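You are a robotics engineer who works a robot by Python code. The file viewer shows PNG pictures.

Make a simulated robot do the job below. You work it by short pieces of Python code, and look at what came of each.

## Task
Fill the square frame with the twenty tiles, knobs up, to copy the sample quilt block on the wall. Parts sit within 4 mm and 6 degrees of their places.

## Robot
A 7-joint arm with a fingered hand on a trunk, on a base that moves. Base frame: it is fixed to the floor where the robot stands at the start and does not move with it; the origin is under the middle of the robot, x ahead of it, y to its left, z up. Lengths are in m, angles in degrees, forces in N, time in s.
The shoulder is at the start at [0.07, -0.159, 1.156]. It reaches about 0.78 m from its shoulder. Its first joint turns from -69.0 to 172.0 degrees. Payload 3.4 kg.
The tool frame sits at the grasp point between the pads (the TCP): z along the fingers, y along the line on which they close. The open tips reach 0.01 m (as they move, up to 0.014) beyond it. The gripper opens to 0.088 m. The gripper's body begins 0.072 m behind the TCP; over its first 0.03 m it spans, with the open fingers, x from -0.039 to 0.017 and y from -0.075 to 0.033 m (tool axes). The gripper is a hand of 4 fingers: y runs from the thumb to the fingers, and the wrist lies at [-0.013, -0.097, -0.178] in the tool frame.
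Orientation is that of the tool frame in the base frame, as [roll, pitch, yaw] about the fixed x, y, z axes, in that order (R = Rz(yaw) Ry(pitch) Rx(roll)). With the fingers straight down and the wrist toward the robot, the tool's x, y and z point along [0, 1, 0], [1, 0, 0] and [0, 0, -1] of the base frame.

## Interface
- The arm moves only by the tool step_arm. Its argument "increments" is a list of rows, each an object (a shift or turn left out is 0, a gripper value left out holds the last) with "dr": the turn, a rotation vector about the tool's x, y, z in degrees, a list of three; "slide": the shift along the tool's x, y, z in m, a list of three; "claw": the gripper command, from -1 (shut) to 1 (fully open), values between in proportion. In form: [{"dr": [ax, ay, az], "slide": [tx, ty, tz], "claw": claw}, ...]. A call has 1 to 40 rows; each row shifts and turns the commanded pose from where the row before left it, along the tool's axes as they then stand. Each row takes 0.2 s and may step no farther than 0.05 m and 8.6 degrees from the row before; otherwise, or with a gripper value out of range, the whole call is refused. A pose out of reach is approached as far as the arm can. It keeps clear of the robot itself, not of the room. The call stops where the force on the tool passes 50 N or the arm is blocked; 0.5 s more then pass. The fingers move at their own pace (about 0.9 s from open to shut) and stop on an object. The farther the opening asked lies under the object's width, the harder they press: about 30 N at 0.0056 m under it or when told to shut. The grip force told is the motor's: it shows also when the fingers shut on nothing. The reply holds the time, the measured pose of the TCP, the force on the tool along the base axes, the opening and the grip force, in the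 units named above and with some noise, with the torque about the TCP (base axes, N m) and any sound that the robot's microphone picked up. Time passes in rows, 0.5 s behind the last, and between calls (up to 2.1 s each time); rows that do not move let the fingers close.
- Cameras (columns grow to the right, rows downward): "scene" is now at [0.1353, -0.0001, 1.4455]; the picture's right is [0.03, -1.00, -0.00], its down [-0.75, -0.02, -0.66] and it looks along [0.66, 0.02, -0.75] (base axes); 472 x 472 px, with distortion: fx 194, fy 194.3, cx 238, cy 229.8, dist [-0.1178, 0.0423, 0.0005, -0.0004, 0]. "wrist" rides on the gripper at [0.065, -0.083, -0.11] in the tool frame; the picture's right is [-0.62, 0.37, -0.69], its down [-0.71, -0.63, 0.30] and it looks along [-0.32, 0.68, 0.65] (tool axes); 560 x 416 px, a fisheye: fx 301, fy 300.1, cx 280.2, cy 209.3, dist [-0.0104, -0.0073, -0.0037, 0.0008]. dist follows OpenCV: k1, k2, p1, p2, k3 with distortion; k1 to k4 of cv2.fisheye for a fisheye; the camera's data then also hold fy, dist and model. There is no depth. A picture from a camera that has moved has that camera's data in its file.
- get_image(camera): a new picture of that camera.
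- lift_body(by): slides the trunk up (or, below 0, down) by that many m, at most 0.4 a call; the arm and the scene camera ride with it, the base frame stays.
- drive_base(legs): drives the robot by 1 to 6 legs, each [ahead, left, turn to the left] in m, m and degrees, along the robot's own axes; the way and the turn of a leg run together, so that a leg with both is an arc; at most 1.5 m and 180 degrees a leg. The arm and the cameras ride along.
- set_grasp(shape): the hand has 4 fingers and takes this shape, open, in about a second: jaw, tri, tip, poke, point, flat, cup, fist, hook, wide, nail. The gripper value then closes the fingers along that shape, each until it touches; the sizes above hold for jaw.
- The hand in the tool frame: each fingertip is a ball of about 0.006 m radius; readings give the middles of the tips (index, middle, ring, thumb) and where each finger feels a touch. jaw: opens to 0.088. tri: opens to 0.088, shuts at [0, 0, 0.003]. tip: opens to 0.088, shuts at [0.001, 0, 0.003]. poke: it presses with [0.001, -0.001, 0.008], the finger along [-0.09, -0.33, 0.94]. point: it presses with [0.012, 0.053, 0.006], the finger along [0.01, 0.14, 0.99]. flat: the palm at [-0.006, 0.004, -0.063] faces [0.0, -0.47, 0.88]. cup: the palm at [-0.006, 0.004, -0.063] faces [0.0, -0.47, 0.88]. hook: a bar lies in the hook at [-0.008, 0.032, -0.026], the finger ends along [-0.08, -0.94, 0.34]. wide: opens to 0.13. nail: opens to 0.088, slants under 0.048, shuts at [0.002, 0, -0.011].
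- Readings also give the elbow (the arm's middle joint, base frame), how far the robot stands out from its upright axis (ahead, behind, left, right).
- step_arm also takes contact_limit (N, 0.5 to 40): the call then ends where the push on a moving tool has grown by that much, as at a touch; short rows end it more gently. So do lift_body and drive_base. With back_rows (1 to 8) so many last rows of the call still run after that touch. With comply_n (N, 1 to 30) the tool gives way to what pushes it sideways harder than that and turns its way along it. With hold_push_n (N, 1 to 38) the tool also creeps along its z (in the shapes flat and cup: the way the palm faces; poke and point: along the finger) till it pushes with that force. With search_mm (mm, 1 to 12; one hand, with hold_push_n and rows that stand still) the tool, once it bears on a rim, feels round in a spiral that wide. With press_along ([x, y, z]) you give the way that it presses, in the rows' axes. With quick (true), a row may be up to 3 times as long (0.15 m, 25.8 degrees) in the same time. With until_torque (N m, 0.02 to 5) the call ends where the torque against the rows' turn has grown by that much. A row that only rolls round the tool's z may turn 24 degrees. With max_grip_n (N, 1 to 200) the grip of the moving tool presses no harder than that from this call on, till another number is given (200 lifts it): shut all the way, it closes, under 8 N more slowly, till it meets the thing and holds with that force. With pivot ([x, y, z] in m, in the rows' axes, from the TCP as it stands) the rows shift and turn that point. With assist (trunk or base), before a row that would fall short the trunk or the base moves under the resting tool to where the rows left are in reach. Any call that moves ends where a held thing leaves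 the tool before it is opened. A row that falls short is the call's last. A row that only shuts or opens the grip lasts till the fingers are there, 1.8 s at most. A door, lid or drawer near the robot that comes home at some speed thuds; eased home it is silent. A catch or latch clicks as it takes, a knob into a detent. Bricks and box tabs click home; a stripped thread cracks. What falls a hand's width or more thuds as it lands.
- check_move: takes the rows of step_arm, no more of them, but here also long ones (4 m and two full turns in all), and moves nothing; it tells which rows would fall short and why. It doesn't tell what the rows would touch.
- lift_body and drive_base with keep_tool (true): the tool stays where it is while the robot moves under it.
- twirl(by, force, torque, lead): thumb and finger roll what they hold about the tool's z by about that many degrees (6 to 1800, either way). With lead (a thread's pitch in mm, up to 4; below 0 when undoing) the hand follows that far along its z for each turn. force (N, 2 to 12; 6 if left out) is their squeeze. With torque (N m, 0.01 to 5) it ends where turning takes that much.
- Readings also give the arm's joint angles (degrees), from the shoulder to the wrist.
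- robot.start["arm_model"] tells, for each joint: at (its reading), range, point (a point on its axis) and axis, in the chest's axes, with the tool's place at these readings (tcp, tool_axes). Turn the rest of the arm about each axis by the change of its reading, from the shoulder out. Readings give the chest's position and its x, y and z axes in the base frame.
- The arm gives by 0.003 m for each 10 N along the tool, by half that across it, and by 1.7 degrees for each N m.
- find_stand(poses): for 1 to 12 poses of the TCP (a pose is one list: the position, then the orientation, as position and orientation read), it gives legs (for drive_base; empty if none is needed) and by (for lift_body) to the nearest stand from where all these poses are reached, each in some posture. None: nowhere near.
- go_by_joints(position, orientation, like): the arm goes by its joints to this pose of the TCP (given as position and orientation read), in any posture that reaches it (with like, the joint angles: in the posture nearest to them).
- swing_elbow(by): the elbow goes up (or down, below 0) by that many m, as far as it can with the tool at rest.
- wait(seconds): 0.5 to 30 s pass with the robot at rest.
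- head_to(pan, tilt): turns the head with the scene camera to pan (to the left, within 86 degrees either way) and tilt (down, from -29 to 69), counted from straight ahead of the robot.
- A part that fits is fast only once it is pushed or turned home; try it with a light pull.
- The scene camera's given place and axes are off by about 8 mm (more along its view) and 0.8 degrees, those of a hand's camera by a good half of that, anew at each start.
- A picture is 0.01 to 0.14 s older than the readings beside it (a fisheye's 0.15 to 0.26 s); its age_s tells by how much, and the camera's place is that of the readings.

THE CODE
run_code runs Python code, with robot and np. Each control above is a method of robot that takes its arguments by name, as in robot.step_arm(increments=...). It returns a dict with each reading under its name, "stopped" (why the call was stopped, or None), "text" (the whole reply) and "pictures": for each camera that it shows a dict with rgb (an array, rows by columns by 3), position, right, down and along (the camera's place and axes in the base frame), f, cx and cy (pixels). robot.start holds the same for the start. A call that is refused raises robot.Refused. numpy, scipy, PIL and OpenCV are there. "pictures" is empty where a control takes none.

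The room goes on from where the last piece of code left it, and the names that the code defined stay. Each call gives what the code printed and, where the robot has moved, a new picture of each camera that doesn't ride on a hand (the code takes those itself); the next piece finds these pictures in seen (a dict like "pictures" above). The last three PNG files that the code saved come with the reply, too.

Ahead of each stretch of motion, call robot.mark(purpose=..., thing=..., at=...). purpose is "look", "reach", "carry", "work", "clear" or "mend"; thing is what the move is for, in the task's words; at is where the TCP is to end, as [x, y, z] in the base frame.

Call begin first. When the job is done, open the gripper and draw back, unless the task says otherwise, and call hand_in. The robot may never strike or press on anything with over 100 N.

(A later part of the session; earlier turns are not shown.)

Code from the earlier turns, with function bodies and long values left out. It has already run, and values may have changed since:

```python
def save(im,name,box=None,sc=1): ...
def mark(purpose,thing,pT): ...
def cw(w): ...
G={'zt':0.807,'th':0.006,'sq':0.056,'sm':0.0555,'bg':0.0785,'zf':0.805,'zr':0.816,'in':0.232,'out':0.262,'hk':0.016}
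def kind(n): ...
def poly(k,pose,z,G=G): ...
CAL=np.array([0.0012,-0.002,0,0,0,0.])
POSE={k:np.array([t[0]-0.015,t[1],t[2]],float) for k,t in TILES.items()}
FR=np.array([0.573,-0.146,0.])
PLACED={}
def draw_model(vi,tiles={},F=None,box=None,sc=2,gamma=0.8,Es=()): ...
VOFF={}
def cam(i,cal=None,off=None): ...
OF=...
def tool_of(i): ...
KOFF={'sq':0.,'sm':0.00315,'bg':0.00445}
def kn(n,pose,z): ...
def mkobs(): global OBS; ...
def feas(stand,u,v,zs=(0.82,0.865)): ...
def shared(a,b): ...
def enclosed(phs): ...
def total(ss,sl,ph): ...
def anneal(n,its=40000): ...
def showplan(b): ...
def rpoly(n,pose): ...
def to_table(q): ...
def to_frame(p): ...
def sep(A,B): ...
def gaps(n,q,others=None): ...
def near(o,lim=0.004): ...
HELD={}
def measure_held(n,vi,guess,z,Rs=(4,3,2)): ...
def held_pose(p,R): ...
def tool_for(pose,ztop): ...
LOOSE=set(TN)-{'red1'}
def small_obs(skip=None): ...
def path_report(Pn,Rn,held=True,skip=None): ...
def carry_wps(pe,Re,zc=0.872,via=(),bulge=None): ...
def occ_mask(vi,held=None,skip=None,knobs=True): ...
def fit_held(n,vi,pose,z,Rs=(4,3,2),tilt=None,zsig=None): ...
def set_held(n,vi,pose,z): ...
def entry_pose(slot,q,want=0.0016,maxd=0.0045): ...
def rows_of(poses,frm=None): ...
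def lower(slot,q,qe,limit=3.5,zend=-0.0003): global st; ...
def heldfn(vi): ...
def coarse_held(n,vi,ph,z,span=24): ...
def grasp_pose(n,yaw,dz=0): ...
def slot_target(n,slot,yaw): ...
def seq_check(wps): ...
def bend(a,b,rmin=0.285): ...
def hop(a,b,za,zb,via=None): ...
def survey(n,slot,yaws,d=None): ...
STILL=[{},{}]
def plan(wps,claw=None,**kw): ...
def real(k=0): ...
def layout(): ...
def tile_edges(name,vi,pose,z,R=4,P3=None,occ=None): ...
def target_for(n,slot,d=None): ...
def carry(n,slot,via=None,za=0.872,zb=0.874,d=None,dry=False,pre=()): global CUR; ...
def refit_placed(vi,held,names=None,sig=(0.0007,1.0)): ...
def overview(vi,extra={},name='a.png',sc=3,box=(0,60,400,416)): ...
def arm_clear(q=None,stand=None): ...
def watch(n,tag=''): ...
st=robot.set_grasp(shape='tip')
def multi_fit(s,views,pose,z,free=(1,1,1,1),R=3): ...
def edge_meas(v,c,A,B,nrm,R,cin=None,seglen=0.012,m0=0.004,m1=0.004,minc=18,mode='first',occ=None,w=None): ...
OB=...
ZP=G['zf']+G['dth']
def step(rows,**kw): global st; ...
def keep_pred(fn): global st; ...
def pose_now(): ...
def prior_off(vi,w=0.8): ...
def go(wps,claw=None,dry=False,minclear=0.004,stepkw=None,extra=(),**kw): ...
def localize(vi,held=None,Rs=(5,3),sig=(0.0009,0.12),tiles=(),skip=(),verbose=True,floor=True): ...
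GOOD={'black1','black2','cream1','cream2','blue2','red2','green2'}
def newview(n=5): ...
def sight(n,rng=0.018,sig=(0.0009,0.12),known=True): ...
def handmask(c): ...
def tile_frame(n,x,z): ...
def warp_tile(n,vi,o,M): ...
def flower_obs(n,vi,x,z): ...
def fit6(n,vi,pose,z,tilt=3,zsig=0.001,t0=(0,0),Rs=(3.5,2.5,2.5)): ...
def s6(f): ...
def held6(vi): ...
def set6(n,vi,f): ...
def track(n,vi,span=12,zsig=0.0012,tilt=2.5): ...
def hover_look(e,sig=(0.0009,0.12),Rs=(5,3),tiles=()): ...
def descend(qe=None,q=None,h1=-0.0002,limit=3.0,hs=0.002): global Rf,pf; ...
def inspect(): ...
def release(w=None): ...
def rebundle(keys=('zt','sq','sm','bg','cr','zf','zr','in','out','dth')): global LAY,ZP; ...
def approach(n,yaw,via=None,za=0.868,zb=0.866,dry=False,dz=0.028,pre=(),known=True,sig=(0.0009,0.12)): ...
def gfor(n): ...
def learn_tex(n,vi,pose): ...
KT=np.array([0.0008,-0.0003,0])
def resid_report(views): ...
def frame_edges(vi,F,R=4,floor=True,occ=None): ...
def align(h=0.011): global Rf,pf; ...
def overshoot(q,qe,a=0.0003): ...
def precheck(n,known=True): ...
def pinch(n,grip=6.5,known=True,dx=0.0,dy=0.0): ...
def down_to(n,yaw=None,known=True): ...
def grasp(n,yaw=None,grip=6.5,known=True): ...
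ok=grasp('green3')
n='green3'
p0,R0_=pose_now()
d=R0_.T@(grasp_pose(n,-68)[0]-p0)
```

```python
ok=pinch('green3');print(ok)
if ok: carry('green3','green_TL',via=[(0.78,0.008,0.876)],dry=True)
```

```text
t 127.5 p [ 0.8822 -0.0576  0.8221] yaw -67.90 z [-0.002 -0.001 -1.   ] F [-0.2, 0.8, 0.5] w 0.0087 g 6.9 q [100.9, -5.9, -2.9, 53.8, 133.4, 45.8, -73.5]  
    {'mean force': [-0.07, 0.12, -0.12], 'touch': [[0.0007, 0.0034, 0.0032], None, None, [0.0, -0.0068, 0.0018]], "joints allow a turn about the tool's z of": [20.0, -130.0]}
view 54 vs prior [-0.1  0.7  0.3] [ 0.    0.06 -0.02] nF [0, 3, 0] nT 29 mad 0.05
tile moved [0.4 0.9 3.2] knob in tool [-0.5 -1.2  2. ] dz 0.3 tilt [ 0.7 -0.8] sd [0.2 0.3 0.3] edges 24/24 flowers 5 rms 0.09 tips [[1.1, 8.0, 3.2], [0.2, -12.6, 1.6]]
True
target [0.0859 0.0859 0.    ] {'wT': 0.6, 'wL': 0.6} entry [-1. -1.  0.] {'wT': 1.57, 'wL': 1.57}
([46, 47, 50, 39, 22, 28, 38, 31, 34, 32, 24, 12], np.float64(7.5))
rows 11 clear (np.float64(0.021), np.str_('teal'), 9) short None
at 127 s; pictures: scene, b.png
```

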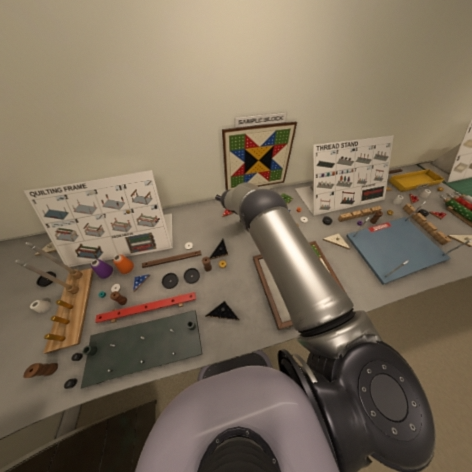

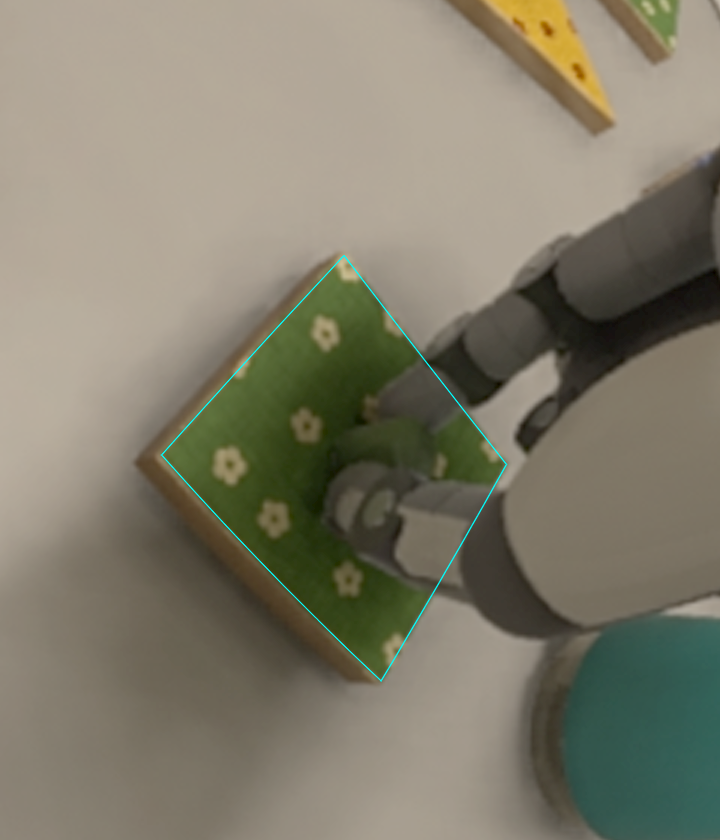

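```python
KT[:]=[-0.0008,-0.0008,0]
def grasp(n,yaw=None,grip=6.5,known=True):
    k,k0,f=down_to(n,yaw,known);kx=0.6*k[0]+0.4*k0[0]-KT[0]
    if abs(k[0]-k0[0])>0.0012 or abs(kx)>0.003 or abs(k[1])>0.0035: print('CHECK FIRST');return False
    return pinch(n,grip,known,dx=kx if (kx>0.0006 or kx<-0.0008) else 0)
f=carry('green3','green_TL',via=[(0.78,0.016,0.882)],za=0.878);print(arm_clear())
```

```text
target [0.0859 0.0859 0.    ] {'wT': 0.6, 'wL': 0.6} entry [-1. -1.  0.] {'wT': 1.57, 'wL': 1.57}
t 130.4 p [ 0.6607 -0.0641  0.8474] yaw -84.69 z [-0.022 -0.009 -1.   ] F [0.3, 1.1, -0.6] w 0.0072 g 6.8 q [128.7, -9.8, 2.1, 116.8, 112.1, 35.8, -22.4]  
    {'mean force': [0.37, -0.51, -0.41], 'touch': [[0.0012, 0.0054, 0.0033], None, None, [0.0013, -0.0062, 0.0029]], "joints allow a turn about the tool's z of": [270.0, -10.0]}
view 55 vs prior [-0.6 -2.  -0.1] [-0.02  0.02  0.04] nF [7, 12, 12] nT 6 mad 0.12
in hand: shift [ 0.3 -0.3 -2.5] tilt change [1.7 0.5] dz -1.0 tilt [1.6 0.7] sd [0.2 0.2 0.3] edges 26/26 flowers 5 rms 0.07 height 12.3
refit {'blue_T': ([-0.3, 0.0, -0.0], 7, 7)}
target [0.0859 0.0859 0.    ] {'wT': 0.6, 'wL': 0.6} entry [-1. -1.  0.] {'wT': 1.57, 'wL': 1.57}
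('elbow', array([0.554, 0.042, 1.306]), 'fore 0.154 spools', 'upper 0.386')
at 130 s; pictures: scene, a.png
```

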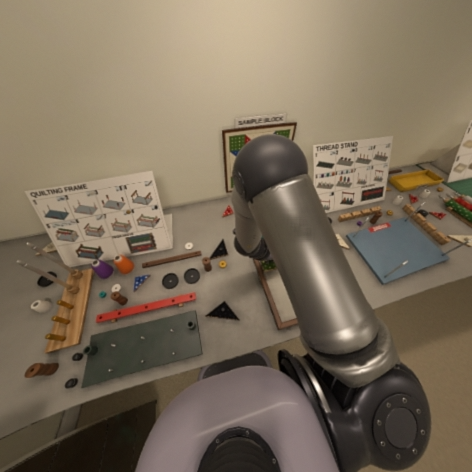

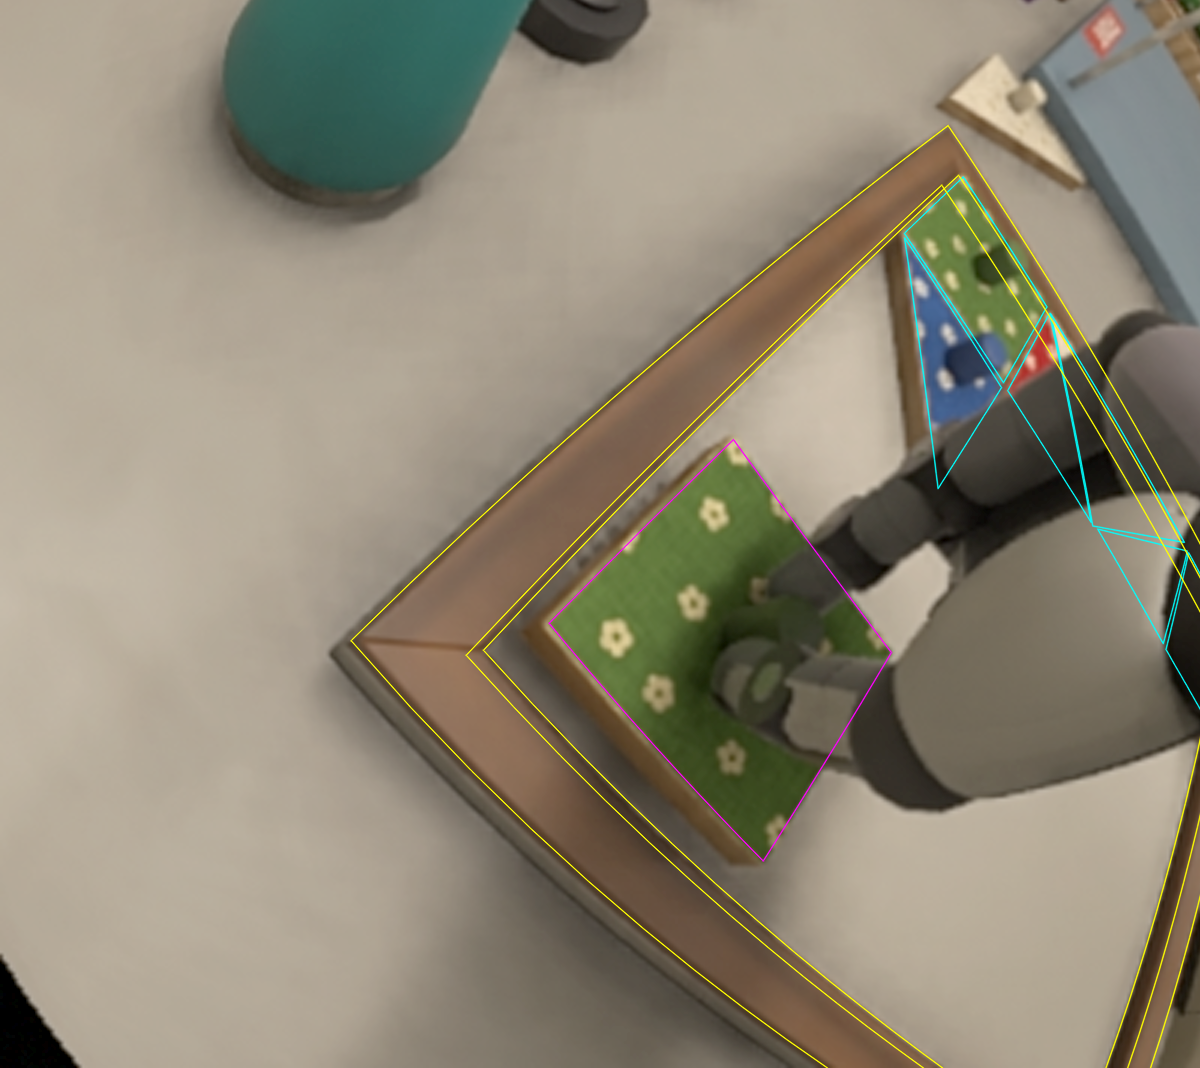

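```python
CUR['qe']=entry_pose('green_TL',CUR['q'],want=0.002);print((CUR['qe']-CUR['q'])*1000)
f=descend(q=overshoot(CUR['q'],CUR['qe']))
```

```text
[-1.3492 -1.3506  0.    ]
t 132.6 p [ 0.6612 -0.0616  0.8358] yaw -82.58 z [-0.007 -0.031 -1.   ] F [0.2, -2.6, 0.8] w 0.0067 g 6.7 q [126.3, -10.4, 3.0, 116.4, 106.6, 36.8, -17.2]  
    {'mean force': [0.21, -2.1, 0.89], 'touch': [[0.0009, 0.0057, 0.0046], None, None, [0.0004, -0.0062, 0.0014]], "joints allow a turn about the tool's z of": [260.0, -120.0]}
view 56 vs prior [-0.2 -0.1 -0.2] [ 0.02  0.01 -0.03] nF [6, 11, 9] nT 5 mad 0.11
in hand: shift [-0.1 -0.7  0.1] tilt change [0.  1.6] dz 0.5 tilt [0.2 1.6] sd [0.2 0.2 0.3] edges 26/26 flowers 5 rms 0.11 height 0.2
tool err [-0.2 -0.1 -0.1] corner heights [-0.4  1.1  0.9 -0.6] ERR [-0.34 -0.52 -0.04] {'wT': 0.92, 'wL': 1.1}
at 133 s; pictures: scene, b.png
```

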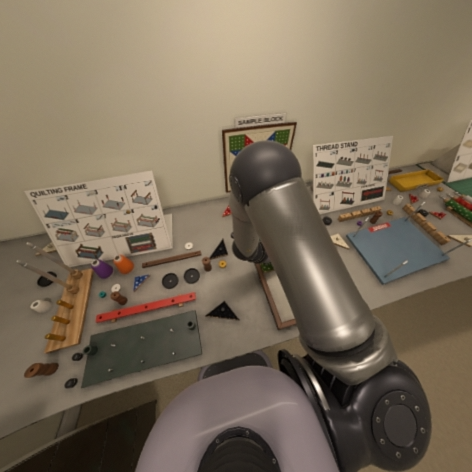

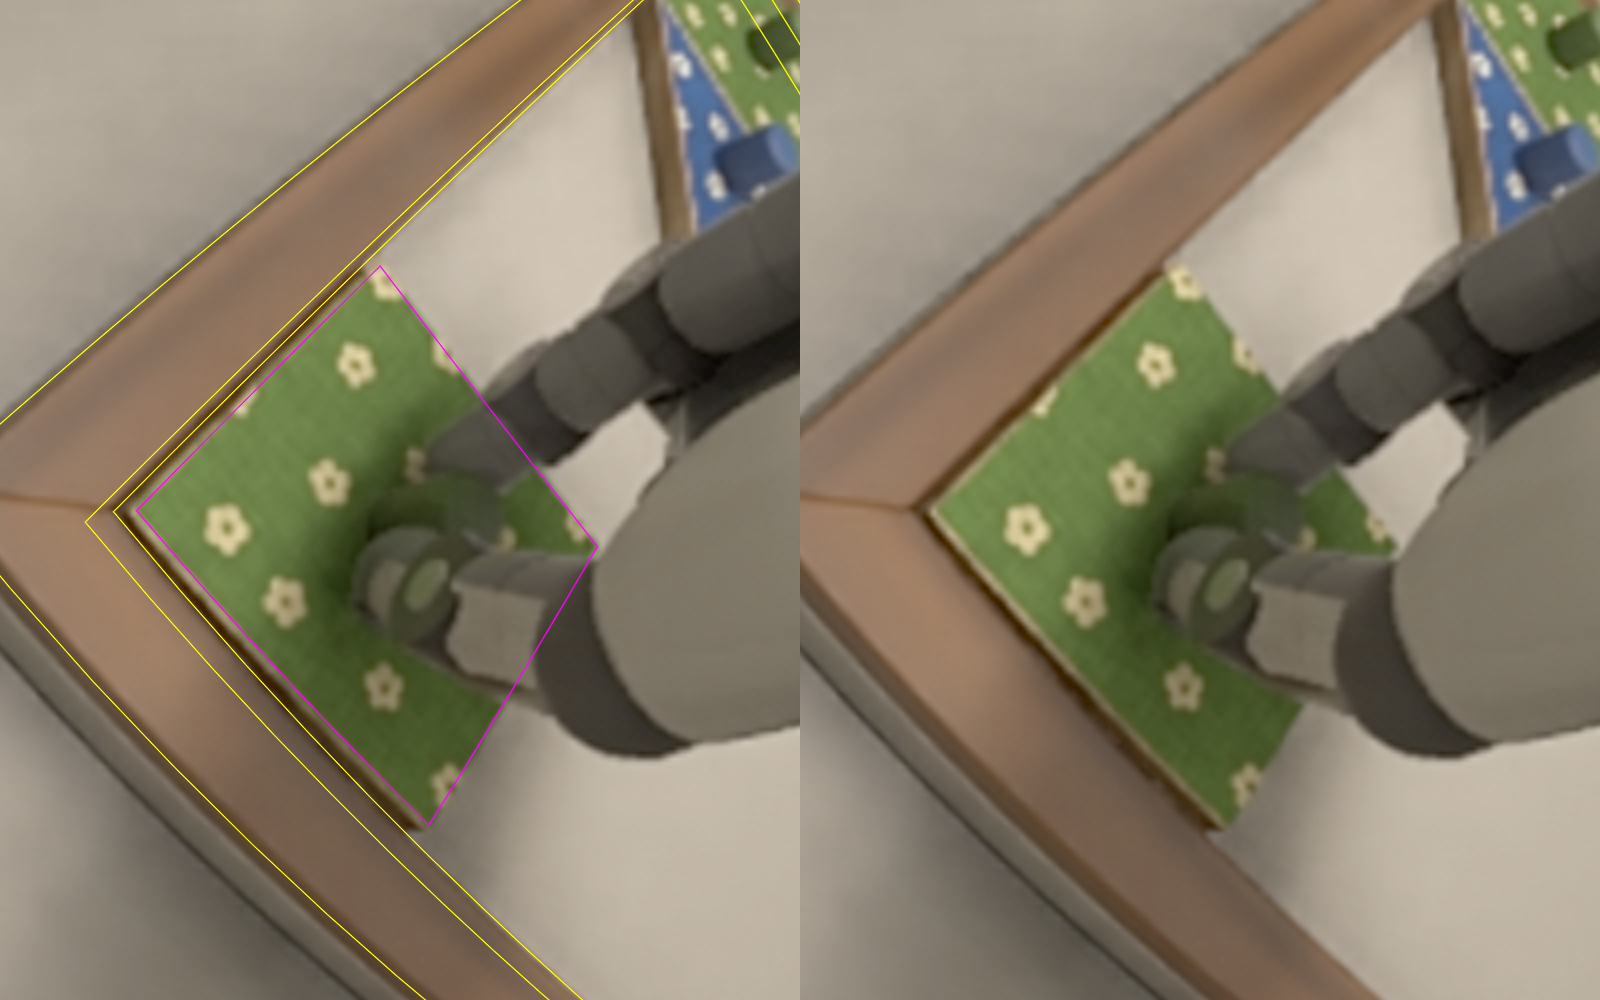

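```python
f=release()
survey('cream2','cream_L',[-55,-45,-35,-25])
survey('blue1','blue_L',[-30,-15,0,15])
survey('black1','black_R',[-130,-120,-105,-90,-75])
```

```text
t 134.3 p [ 0.6619 -0.0602  0.8357] yaw -82.58 z [-0.008 -0.031 -0.999] F [0.4, -0.5, -0.1] w 0.0251 g 0.1 q [126.3, -10.4, 3.1, 116.3, 106.6, 36.8, -17.2]  
    {'mean force': [0.03, -0.72, 0.03], "joints allow a turn about the tool's z of": [260.0, -120.0]}
view 57 vs prior [ 0.3  0.4 -0.2] [-0.02 -0.05 -0.02] nF [6, 11, 9] nT 4 mad 0.09
released ERR [-0.26 -0.44 -0.15] 22 / 22 flat? dz -0.6 tilt [ 0.1 -0.3] sd [0.5 0.4 0.4] edges 22/22 flowers 4 rms 0.12 {'wT': 0.78, 'wL': 0.97} refit {}
cream2 cream_L turn -49
   -55 (np.float64(0.01), np.str_('rodsR')) (38, np.float64(0.123), np.float64(0.458)) (16, np.float64(0.162), np.float64(0.304)) None
   -45 (np.float64(0.017), np.str_('rodsR')) (36, np.float64(0.117), np.float64(0.458)) (13, np.float64(0.145), np.float64(0.289)) None
   -35 (np.float64(0.026), np.str_('rodsR')) (33, np.float64(0.11), np.float64(0.462)) (10, np.float64(0.131), np.float64(0.275)) None
   -25 (np.float64(0.031), np.str_('low')) (32, np.float64(0.103), np.float64(0.47)) (6, np.float64(0.118), np.float64(0.26)) None
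blue1 blue_L turn -91
   -30 (np.float64(0.039), np.str_('teal')) (37, np.float64(0.09), np.float64(0.527)) (31, np.float64(0.185), np.float64(0.363)) None
   -15 (np.float64(0.032), np.str_('teal')) (33, np.float64(0.105), np.float64(0.53)) (25, np.float64(0.176), np.float64(0.341)) None
   0 (np.float64(0.04), np.str_('teal')) (38, np.float64(0.124), np.float64(0.54)) (20, np.float64(0.177), np.float64(0.319)) None
   15 (np.float64(0.058), np.str_('teal')) (39, np.float64(0.112), np.float64(0.556)) (15, np.float64(0.164), np.float64(0.296)) None
black1 black_R turn 111
   -130 (np.float64(0.049), np.str_('spools')) (3, np.float64(0.123), np.float64(0.39)) (7, np.float64(0.167), np.float64(0.263)) None
   -120 (np.float64(0.054), np.str_('spools')) None (9, np.float64(0.173), np.float64(0.272)) None
   -105 (np.float64(0.052), np.str_('low')) None (13, np.float64(0.189), np.float64(0.29)) None
   -90 (np.float64(0.048), np.str_('low')) None (18, np.float64(0.198), np.float64(0.312)) None
   -75 (np.float64(0.046), np.str_('low')) None (24, np.float64(0.207), np.float64(0.335)) None
at 134 s; pictures: scene, a.png
```

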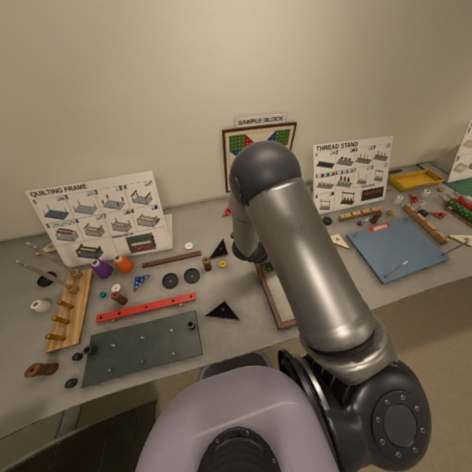

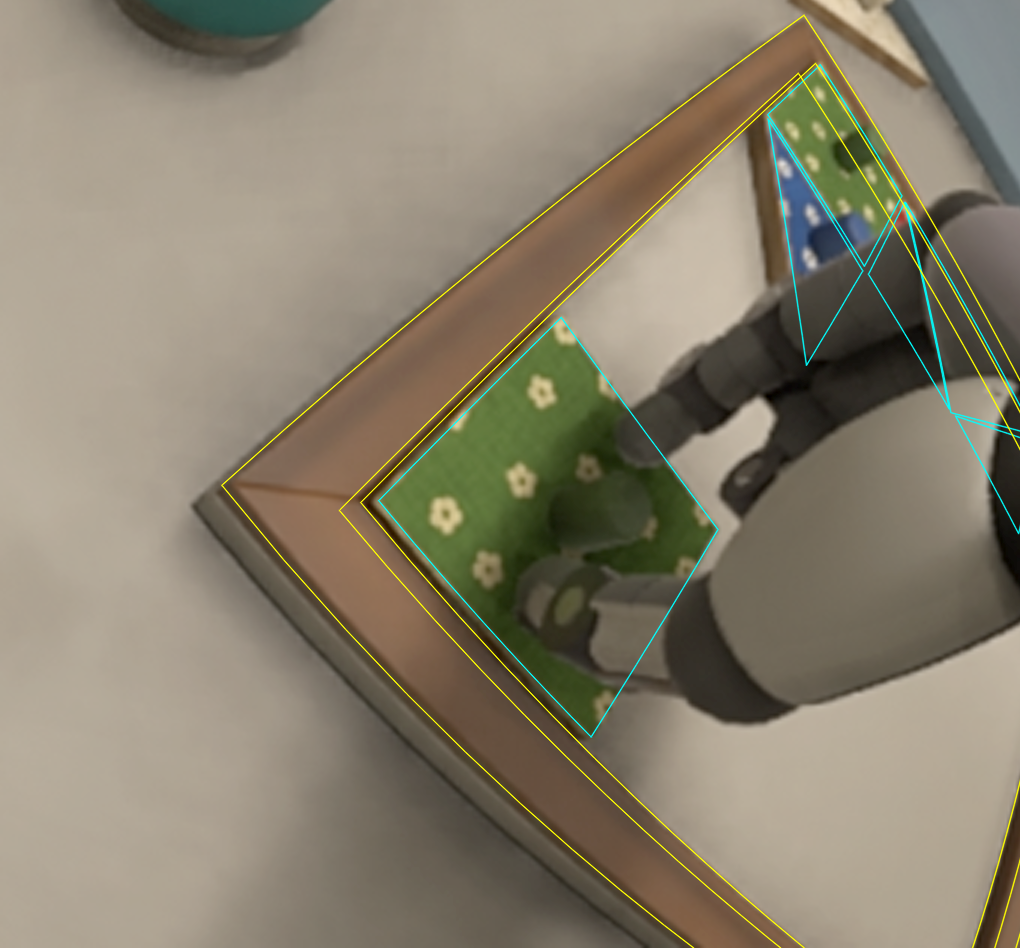

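```python
import copy
BK=(CAL.copy(),FR.copy(),dict(G),copy.deepcopy(VOFF),copy.deepcopy(POSE),dict(OB),copy.deepcopy(PLACED))
def addobs(vi,names,placed=(),tag='@1',held=None):
    c=cam(vi);oc=occ_mask(vi,held)
    for n in names:
        P=poly(kind(n),POSE[n],G['zt'],gfor(n))
        if np.linalg.norm(P.mean(0)-c['position'])>0.3: continue
        E=tile_edges(n,vi,None,None,3,P,oc)
        if len(E)>=8: OB[(vi,n)]={'pose':POSE[n].copy(),'E':E}
    for s in placed:
        T=to_table(PLACED[s]);P=poly(kind(s),T,ZP,gfor(s))
        if np.linalg.norm(P.mean(0)-c['position'])>0.27: continue
        E=tile_edges(s,vi,None,None,2.5,P,oc)
        if len(E)>=8: OB[(vi,s+tag)]={'pose':T,'E':E}
L_=['cream2','yellow1','green4','blue1','red2','black2','black1']
for vi in (43,44,45): addobs(vi,L_,['red_R','cream_R','blue_R','green_BR','green_TR'])
for vi in (49,): addobs(vi,L_,['red_R','cream_R','blue_T'])
for vi in (38,50,51,53,55,56): addobs(vi,L_)
addobs(57,L_,['green_TL','blue_T'])
for vi in (38,43,45,50,51,53): OF[vi]=frame_edges(vi,FR,3,False,occ_mask(vi))
o=rebundle();print(ZP,{k:to_frame(v).round(4) for k,v in o.items() if '@1' in k});print(PLACED)
for v in (49,55,56,57): print(v,((VOFF[v]-BK[3][v])*1000).round(1))
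```

```text
rms 0.15326303361162566 3146 CAL [ 1.7134 -1.3478  2.45  ] [ 0.0626 -0.1287  0.1415] sd [0.2375 0.2333 0.3448] [0.051  0.034  0.0454]
FR [ 0.575  -0.1467 -0.5678] {'zt': (0.8081, 0.0003), 'sq': (0.0548, 0.0001), 'sm': (0.0541, 0.0001), 'bg': (0.0771, 0.0001), 'cr': (0.0019, 0.0001), 'zf': (0.8132, 0.0003), 'zr': (0.8208, 0.0003), 'in': (0.229, 0.0003), 'out': (0.2609, 0.0003), 'dth': (0.0089, 0.0001)}
0.8221149374469093 {'blue_R@1': array([ -0.0392,  -0.0774, 133.7079]), 'blue_T@1': array([   0.0773,   -0.0388, -136.4462]), 'cream_R@1': array([ 0.0004, -0.0955, 90.3269]), 'green_BR@1': array([-0.0866, -0.0859, -0.0262]), 'green_TL@1': array([ 0.0855,  0.0853, -0.0868]), 'green_TR@1': array([ 0.0863, -0.0865,  0.2908]), 'red_R@1': array([ 0.0381, -0.0768, 45.4394])}
{'red_R': array([ 0.038 , -0.0763, 45.3892]), 'green_TR': array([ 0.0859, -0.086 , -0.0344]), 'green_BR': array([-0.0862, -0.0853, -0.0402]), 'cream_R': array([ 0.0008, -0.095 , 90.333 ]), 'blue_R': array([ -0.0387,  -0.0769, 133.3087]), 'blue_T': array([   0.0767,   -0.0385, -136.309 ]), 'green_TL': array([ 0.0856,  0.0855, -0.1522])}
49 [ 0.5  0.3  0.2 -0.7  1.4 -0.2]
55 [ 0.5  0.3 -0.6 -1.3  1.4  0.8]
56 [ 0.9 -0.2  0.2  1.3  0.1 -2.2]
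57 [0.5 0.2 0.2 0.8 0.1 0.2]
at 134 s; pictures: none, as the robot has not moved
```

```python
for k,v in o.items():
    if '@1' in k: PLACED[k[:-2]]=to_frame(v)
GOOD|={'yellow1','blue1','green4'}
approach('cream2',-33,dry=True)
f=approach('cream2',-33)
```

```text
([12, 13, 19, 23, 39, 30, 27, 29, 24, 37, 52, 71, 63, 58], np.float64(11.7))
rows 13 clear (np.float64(0.027), np.str_('rodsR'), 10) short None
t 138.1 p [ 0.6916 -0.3791  0.8497] yaw -33.00 z [ 0.005  0.001 -1.   ] F [-1.2, 0.5, 0.2] w 0.0251 g 0.1 q [137.9, 51.7, -23.6, 88.8, 0.6, 4.8, -26.4]  
    {'mean force': [0.1, 0.24, 0.1], "joints allow a turn about the tool's z of": [120.0, -80.0]}
('elbow', array([ 0.45 , -0.234,  1.259]), 'fore 0.126 rodsR', 'upper 0.336')
view 58 vs prior [-0.7  0.  -0.2] [-0.    0.03  0.  ] nF [0, 0, 2] nT 0 mad 0.03
seen cream2 [  0.6881  -0.3796 -42.0085] moved [ 0.2 -1.6 -0.1] score 0.55 37 / 38 3 size ratio 0.997
flowers (4, 24)
at 138 s; pictures: scene, a.png
```

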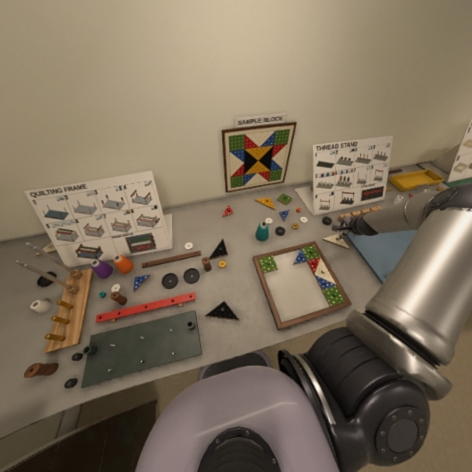

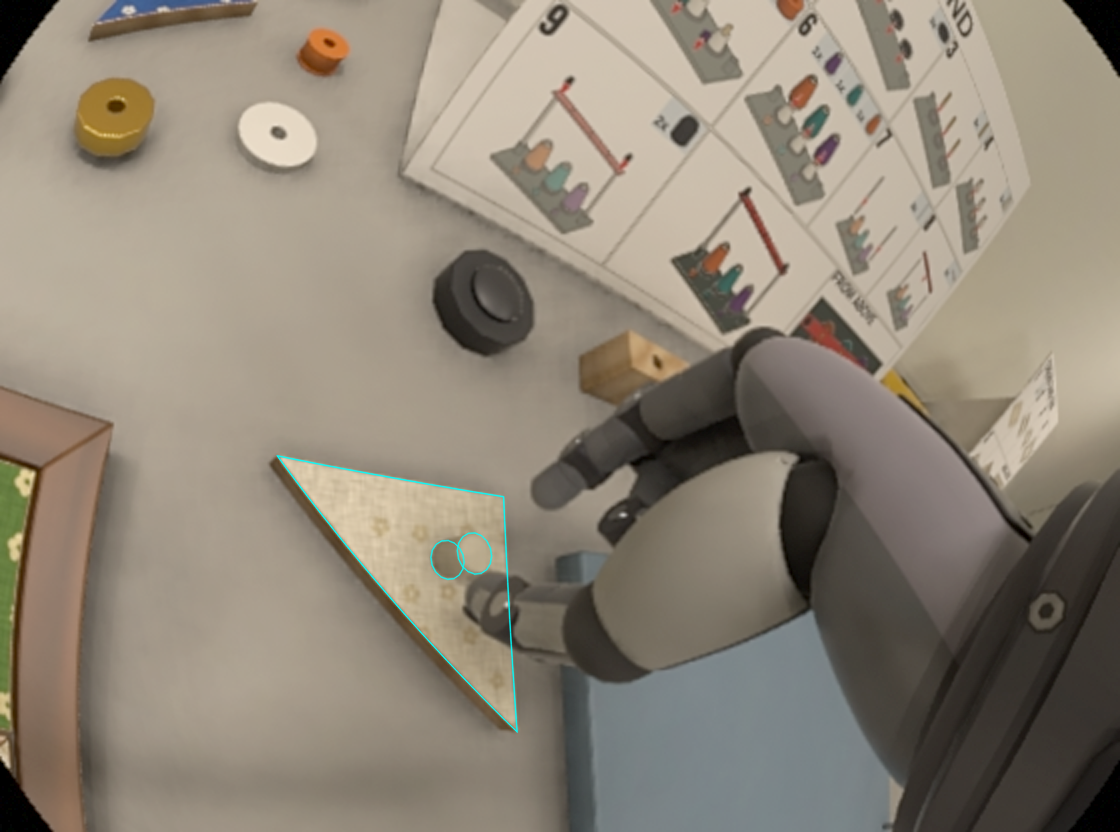

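```python
ok=grasp('cream2');print(ok)
if ok: carry('cream2','cream_L',dry=True)
```

```text
t 139.6 p [ 0.692  -0.3833  0.8215] yaw -32.90 z [-0.001  0.001 -1.   ] F [0.3, 0.4, 0.2] w 0.0251 g 0.1 q [130.4, 54.6, -17.8, 84.4, -0.2, 5.2, -26.8]  
    {'mean force': [-0.2, -0.27, 0.03], "joints allow a turn about the tool's z of": [120.0, -80.0]}
view 59 vs prior [ 0.5 -0.   0.2] [ 0.   -0.02 -0.  ] nF [0, 0, 1] nT 0 mad 0.04
pre-pinch knob in tool [-0.1 -2.1  2.1] by the earlier fit [-1.1 -1.2  3.1] dz 0.9 tilt [0. 0.] sd [0.1 0.  0. ] edges 36/37 flowers 14 rms 0.15
t 141.3 p [ 0.6918 -0.383   0.8217] yaw -32.90 z [-0.002 -0.001 -1.   ] F [-0.4, -0.3, 2.2] w 0.0046 g 6.2 q [130.5, 54.5, -17.9, 84.5, -0.2, 5.3, -26.8]  
    {'mean force': [0.13, -0.04, 0.23], 'touch': [[0.0014, 0.0051, 0.0041], None, None, [0.0, -0.0056, 0.0028]], "joints allow a turn about the tool's z of": [120.0, -80.0]}
view 60 vs prior [ 0.3 -0.   0.1] [ 0.   -0.01 -0.  ] nF [0, 0, 1] nT 0 mad 0.02
tile moved [0.3 0.2 2.5] knob in tool [-0.7 -1.   1.9] dz 0.8 tilt [ 0.1 -0. ] sd [0.2 0.2 0.2] edges 38/39 flowers 16 rms 0.16 tips [[1.2, 8.3, 3.7], [-0.5, -10.5, 2.8]]
True
target [  0.       0.0953 -90.    ] {'wL': 0.6, 'green_TL': 1.72} entry [ 0. -1.  0.] {'wL': 1.57, 'green_TL': 1.71}
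([47, 47, 47, 41, 32, 32, 18, 18, 18, 18, 33, 19, 25, 23, 11], np.float64(7.0))
rows 14 clear (np.float64(0.026), np.str_('rodsR'), 10) short None
at 141 s; pictures: scene, b.png
```

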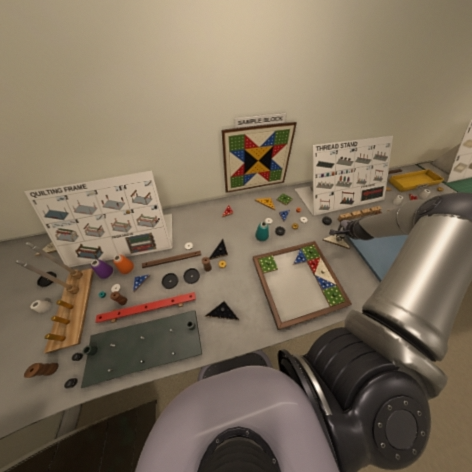

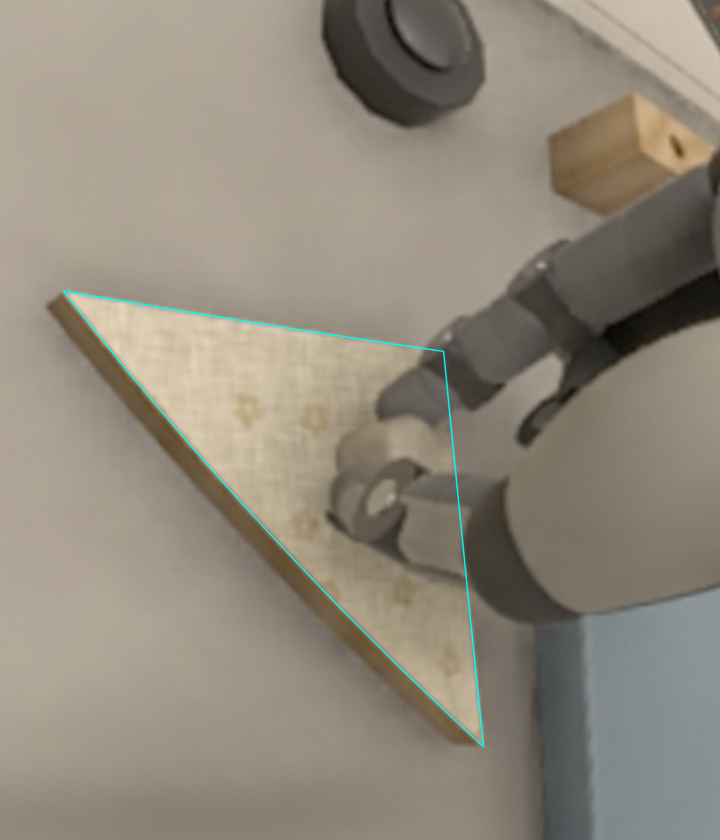

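```python
def pinch(n,grip=6.5,known=True,dx=0.0,dy=0.0):
    pre=[{'slide':[float(dx),float(dy),0]},{}] if (dx or dy) else []
    step(pre+[{'claw':-1}],max_grip_n=grip);T=[t for t in st.get('touch',[]) if t is not None]
    if len(T)<2 or st['stopped']: print('NOT HELD');return False
    vi=newview();LOOSE.discard(n)
    if known: localize(vi,lambda:(n,POSE[n],G['zt']),tiles=sorted(GOOD&LOOSE),Rs=(4,3))
    pt,Rt=tool_of(vi);p=coarse_held(n,vi,POSE[n],G['zt'],12);f=fit6(n,vi,p,G['zt']+0.0005,tilt=1.2,zsig=0.001);set6(n,vi,f)
    print('tile moved',((f['x'][:3]-POSE[n])*[1000,1000,1]).round(1),'knob in tool',(Rt.T@(f['o']+f['M']@[KOFF[kind(n)],0,0.01]-pt)*1000).round(1),s6(f),'tips',(np.array(st['fingertips'])[[0,3]]*1000).round(1).tolist())
    save(draw_model(vi,{'a':f['P']},None,(130,120,370,400),3,0.6),'b.png');POSE[n]=f['x'][:3]
    return st['gripper_force']>4
f=carry('cream2','cream_L',za=0.876,zb=0.876);print(arm_clear())
```

```text
target [  0.       0.0953 -90.    ] {'wL': 0.6, 'green_TL': 1.72} entry [ 0. -1.  0.] {'wL': 1.57, 'green_TL': 1.71}
t 144.8 p [ 0.5764 -0.0569  0.8458] yaw -83.70 z [-0.003 -0.004 -1.   ] F [-0.5, -0.7, -0.9] w 0.0058 g 6.3 q [131.3, -7.2, 8.1, 135.2, 89.2, 38.4, 6.7]  
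    {'mean force': [0.45, 0.21, -0.48], 'touch': [[-0.0002, 0.0054, 0.0031], None, None, [0.0006, -0.0071, 0.0033]], "joints allow a turn about the tool's z of": [250.0, -20.0]}
view 61 vs prior [ 0.3  0.3 -0.7] [-0.01 -0.07  0.12] nF [7, 3, 33] nT 47 mad 0.07
in hand: shift [-0.1 -0.1 -1. ] tilt change [-0.2  0.3] dz -0.3 tilt [-0.4  0.3] sd [0.2 0.3 0.3] edges 32/33 flowers 14 rms 0.22 height 12.2
refit {'blue_T': ([-0.2, -0.4, 0.1], 14, 14), 'green_TL': ([0.2, 0.0, 0.0], 35, 35)}
target [  0.       0.0953 -90.    ] {'wL': 0.6, 'green_TL': 1.89} entry [-0. -1.  0.] {'wL': 1.57, 'green_TL': 1.89}
('elbow', array([0.548, 0.032, 1.319]), 'fore 0.192 spools', 'upper 0.388')
at 145 s; pictures: scene, a.png
```

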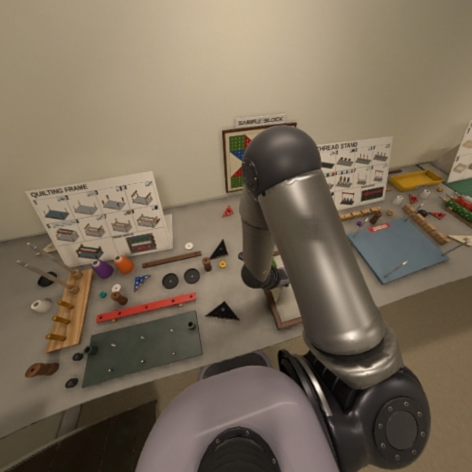

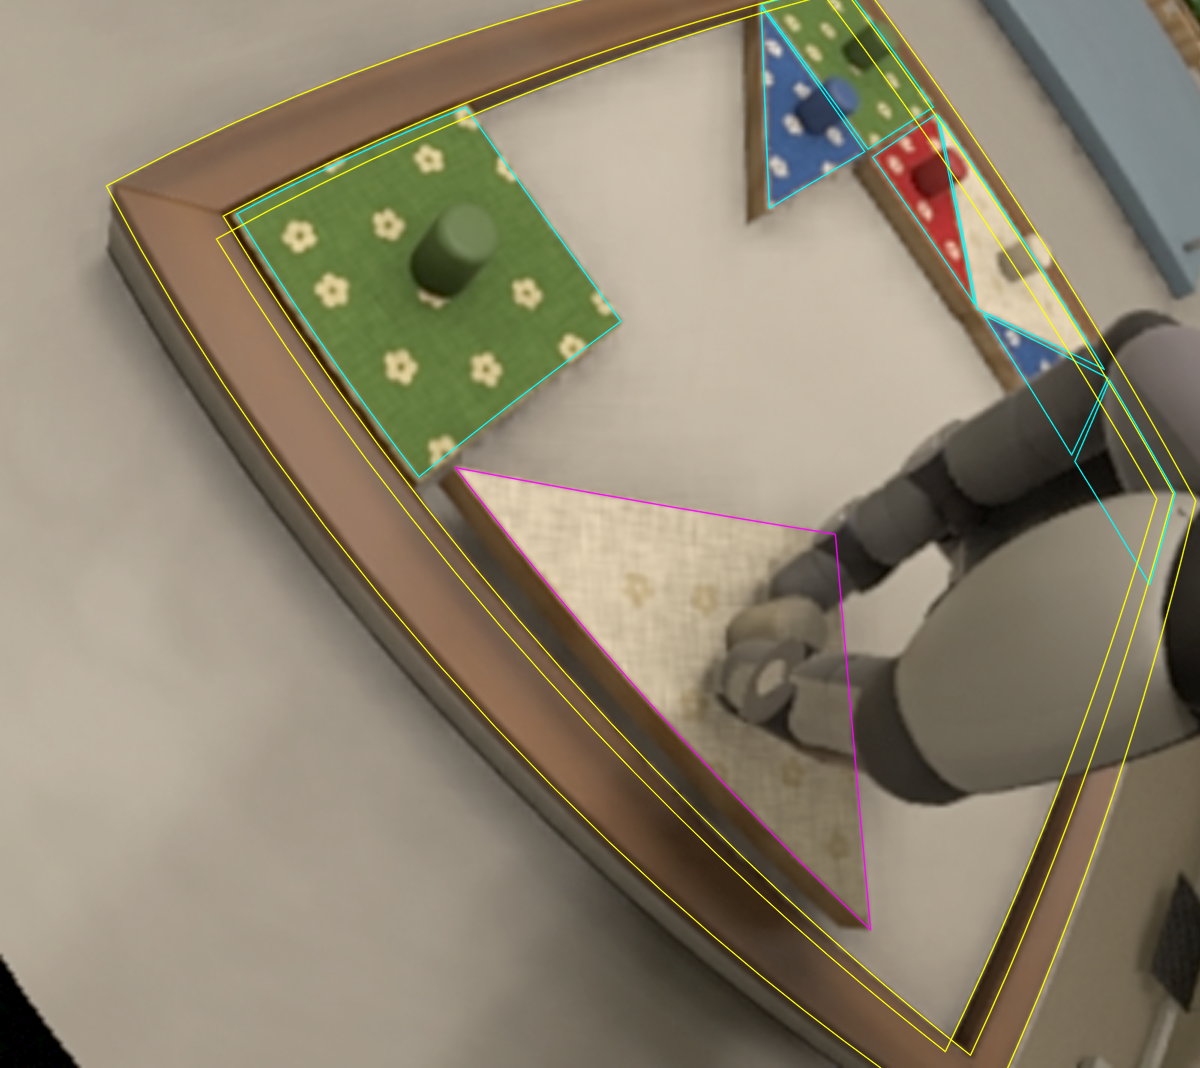

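```python
CUR['qe']=CUR['q']+[0,-0.002,0]
f=descend()
```

```text
t 147.7 p [ 0.5761 -0.0563  0.835 ] yaw -83.30 z [ 0.001  0.005 -1.   ] F [0.7, 0.6, 1.4] w 0.0055 g 5.7 q [128.7, -7.5, 7.4, 134.3, 85.9, 37.8, 9.8]  
    {'mean force': [0.43, -0.31, 0.64], 'touch': [[0.0001, 0.0046, 0.0042], None, None, [-0.0013, -0.0059, 0.0034]], "joints allow a turn about the tool's z of": [260.0, -30.0]}
view 62 vs prior [ 0.4 -0.1  0.7] [ 0.08  0.06 -0.01] nF [7, 3, 30] nT 46 mad 0.07
in hand: shift [0.2 0.  0. ] tilt change [-0.2 -0.4] dz 0.5 tilt [-0.1 -0.2] sd [0.2 0.4 0.3] edges 32/33 flowers 12 rms 0.12 height 1.1
tool err [0.5 0.  0.8] corner heights [1.1 1.2 0.8] ERR [ 0.65  0.02 -0.11] {'wL': 0.47, 'green_TL': 1.2}
at 148 s; pictures: scene, b.png
```

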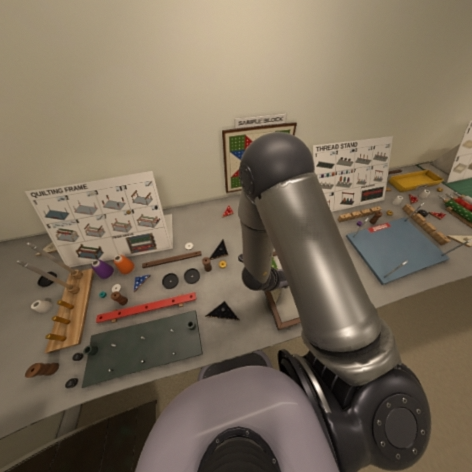

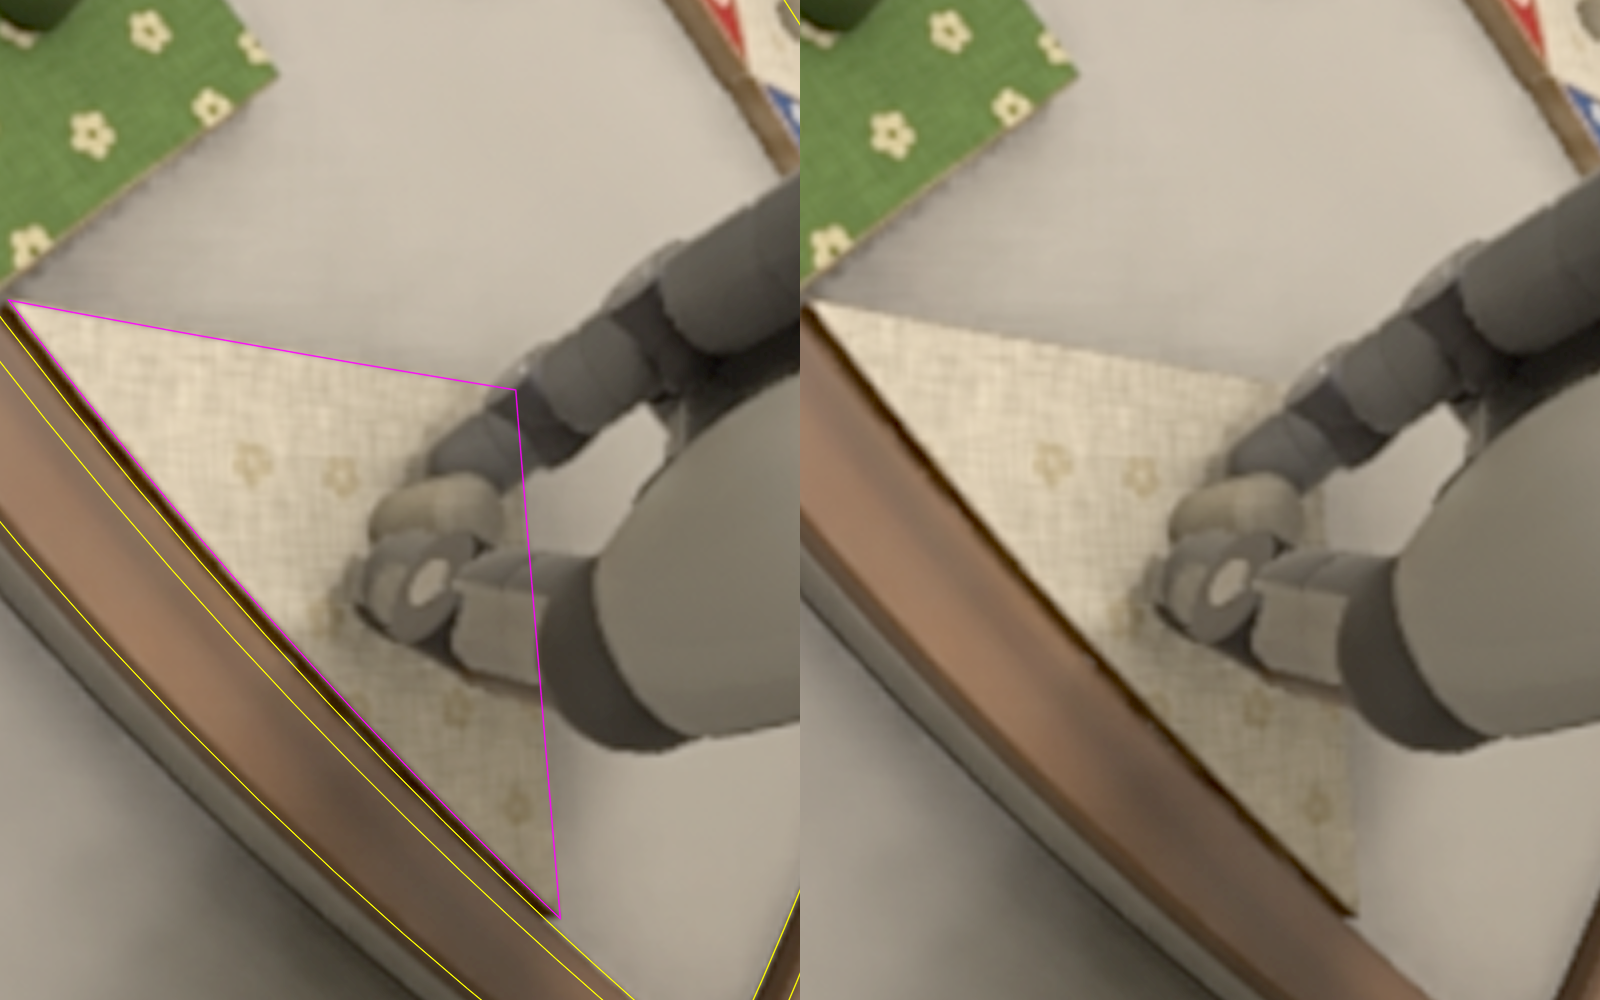

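```python
f=release()
survey('blue1','blue_L',[-40,-30,-15,0,15])
```

```text
t 149.5 p [ 0.5756 -0.0567  0.8345] yaw -83.20 z [-0.003  0.007 -1.   ] F [-0.5, -0.1, -0.6] w 0.0222 g 0.0 q [128.6, -7.5, 7.3, 134.3, 85.7, 37.8, 10.0]  
    {'mean force': [0.35, 0.13, 0.42], "joints allow a turn about the tool's z of": [260.0, -30.0]}
view 63 vs prior [-0.3 -0.4 -0.5] [ 0.03 -0.03 -0.01] nF [6, 3, 29] nT 47 mad 0.06
released ERR [-0.05 -0.84 -0.29] 27 / 28 flat? dz 1.1 tilt [-0.4  0.6] sd [0.3 0.4 0.3] edges 27/27 flowers 12 rms 0.19 {'wL': 1.16, 'green_TL': 1.85} refit {'blue_T': ([0.1, -0.2, 0.1], 11, 11), 'green_TL': ([0.1, 0.0, 0.0], 35, 35)}
blue1 blue_L turn -91
   -40 (np.float64(0.049), np.str_('teal')) (31, np.float64(0.082), np.float64(0.53)) (35, np.float64(0.194), np.float64(0.378)) None
   -30 (np.float64(0.038), np.str_('teal')) (37, np.float64(0.09), np.float64(0.527)) (31, np.float64(0.186), np.float64(0.365)) None
   -15 (np.float64(0.032), np.str_('teal')) (33, np.float64(0.105), np.float64(0.53)) (26, np.float64(0.177), np.float64(0.343)) None
   0 (np.float64(0.04), np.str_('teal')) (38, np.float64(0.124), np.float64(0.54)) (20, np.float64(0.178), np.float64(0.32)) None
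   15 (np.float64(0.058), np.str_('teal')) (39, np.float64(0.112), np.float64(0.556)) (15, np.float64(0.165), np.float64(0.298)) None
at 150 s; pictures: scene, a.png
```

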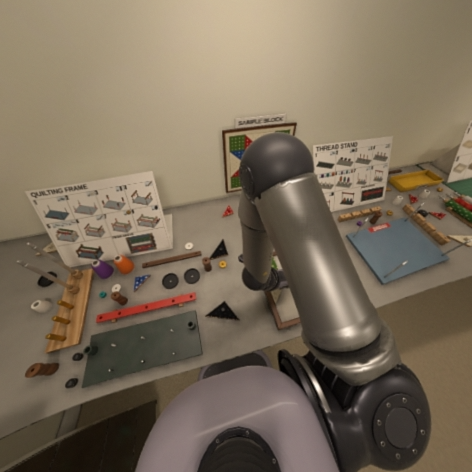

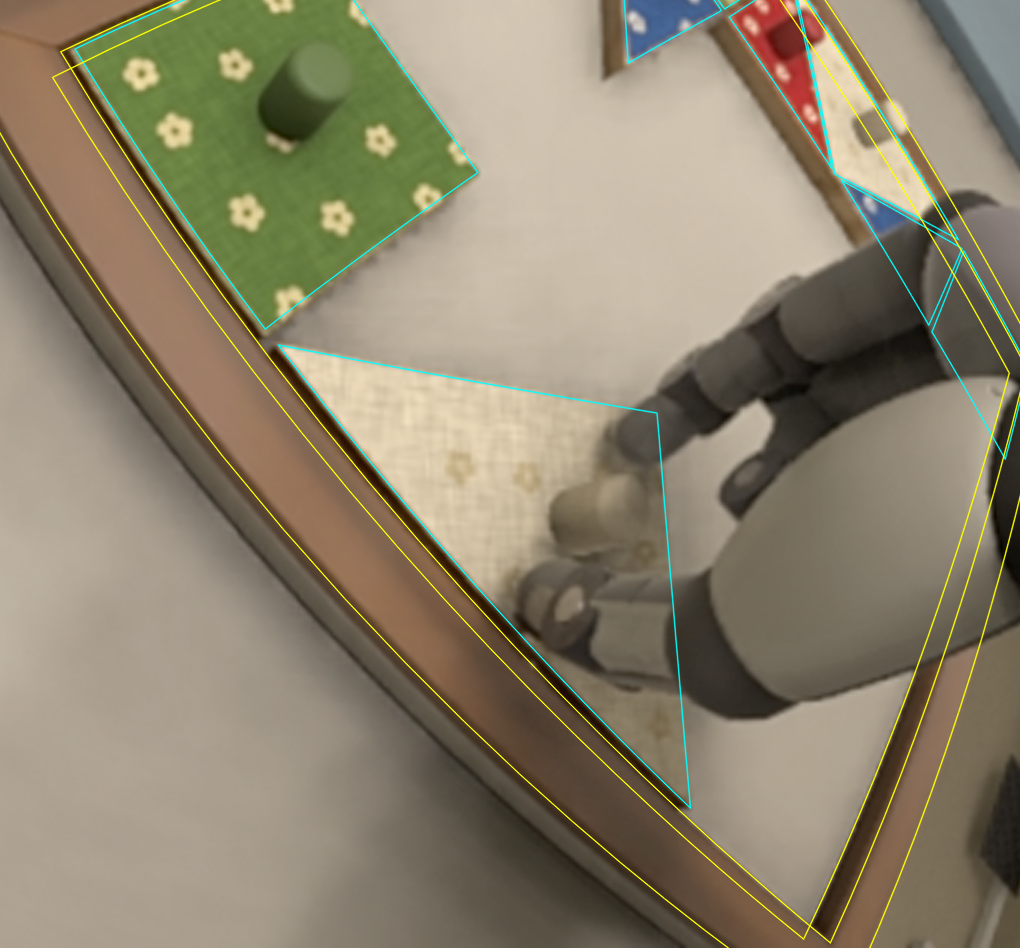

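```python
approach('blue1',3,via=[(0.75,-0.19,0.874)],dry=True)
f=approach('blue1',3,via=[(0.75,-0.19,0.874)],za=0.87,zb=0.872)
```

```text
([9, 12, 20, 27, 45, 43, 41, 42, 43, 46, 46, 44, 51, 65, 53, 44], np.float64(8.5))
rows 15 clear (np.float64(0.045), np.str_('low'), 1) short None
t 153.6 p [ 0.8806 -0.2212  0.8491] yaw 2.70 z [ 0.005 -0.003 -1.   ] F [0.4, -0.4, 0.0] w 0.0223 g 0.0 q [105.8, 37.2, 14.7, 56.5, -0.3, -17.5, -41.7]  
    {'mean force': [-0.02, 0.07, -0.17], "joints allow a turn about the tool's z of": [90.0, -30.0]}
('elbow', array([ 0.547, -0.171,  1.192]), 'fore 0.143 boardR', 'upper 0.329')
view 64 vs prior [-0.6 -0.6 -0. ] [-0.01 -0.   -0.07] nF [0, 0, 0] nT 34 mad 0.08
seen blue1 [ 0.879  -0.2251 45.3911] moved [-0.1 -1.1 -0.1] score 0.66 18 / 18 3 size ratio 1.000
flowers (3, 3)
at 154 s; pictures: scene, a.png
```

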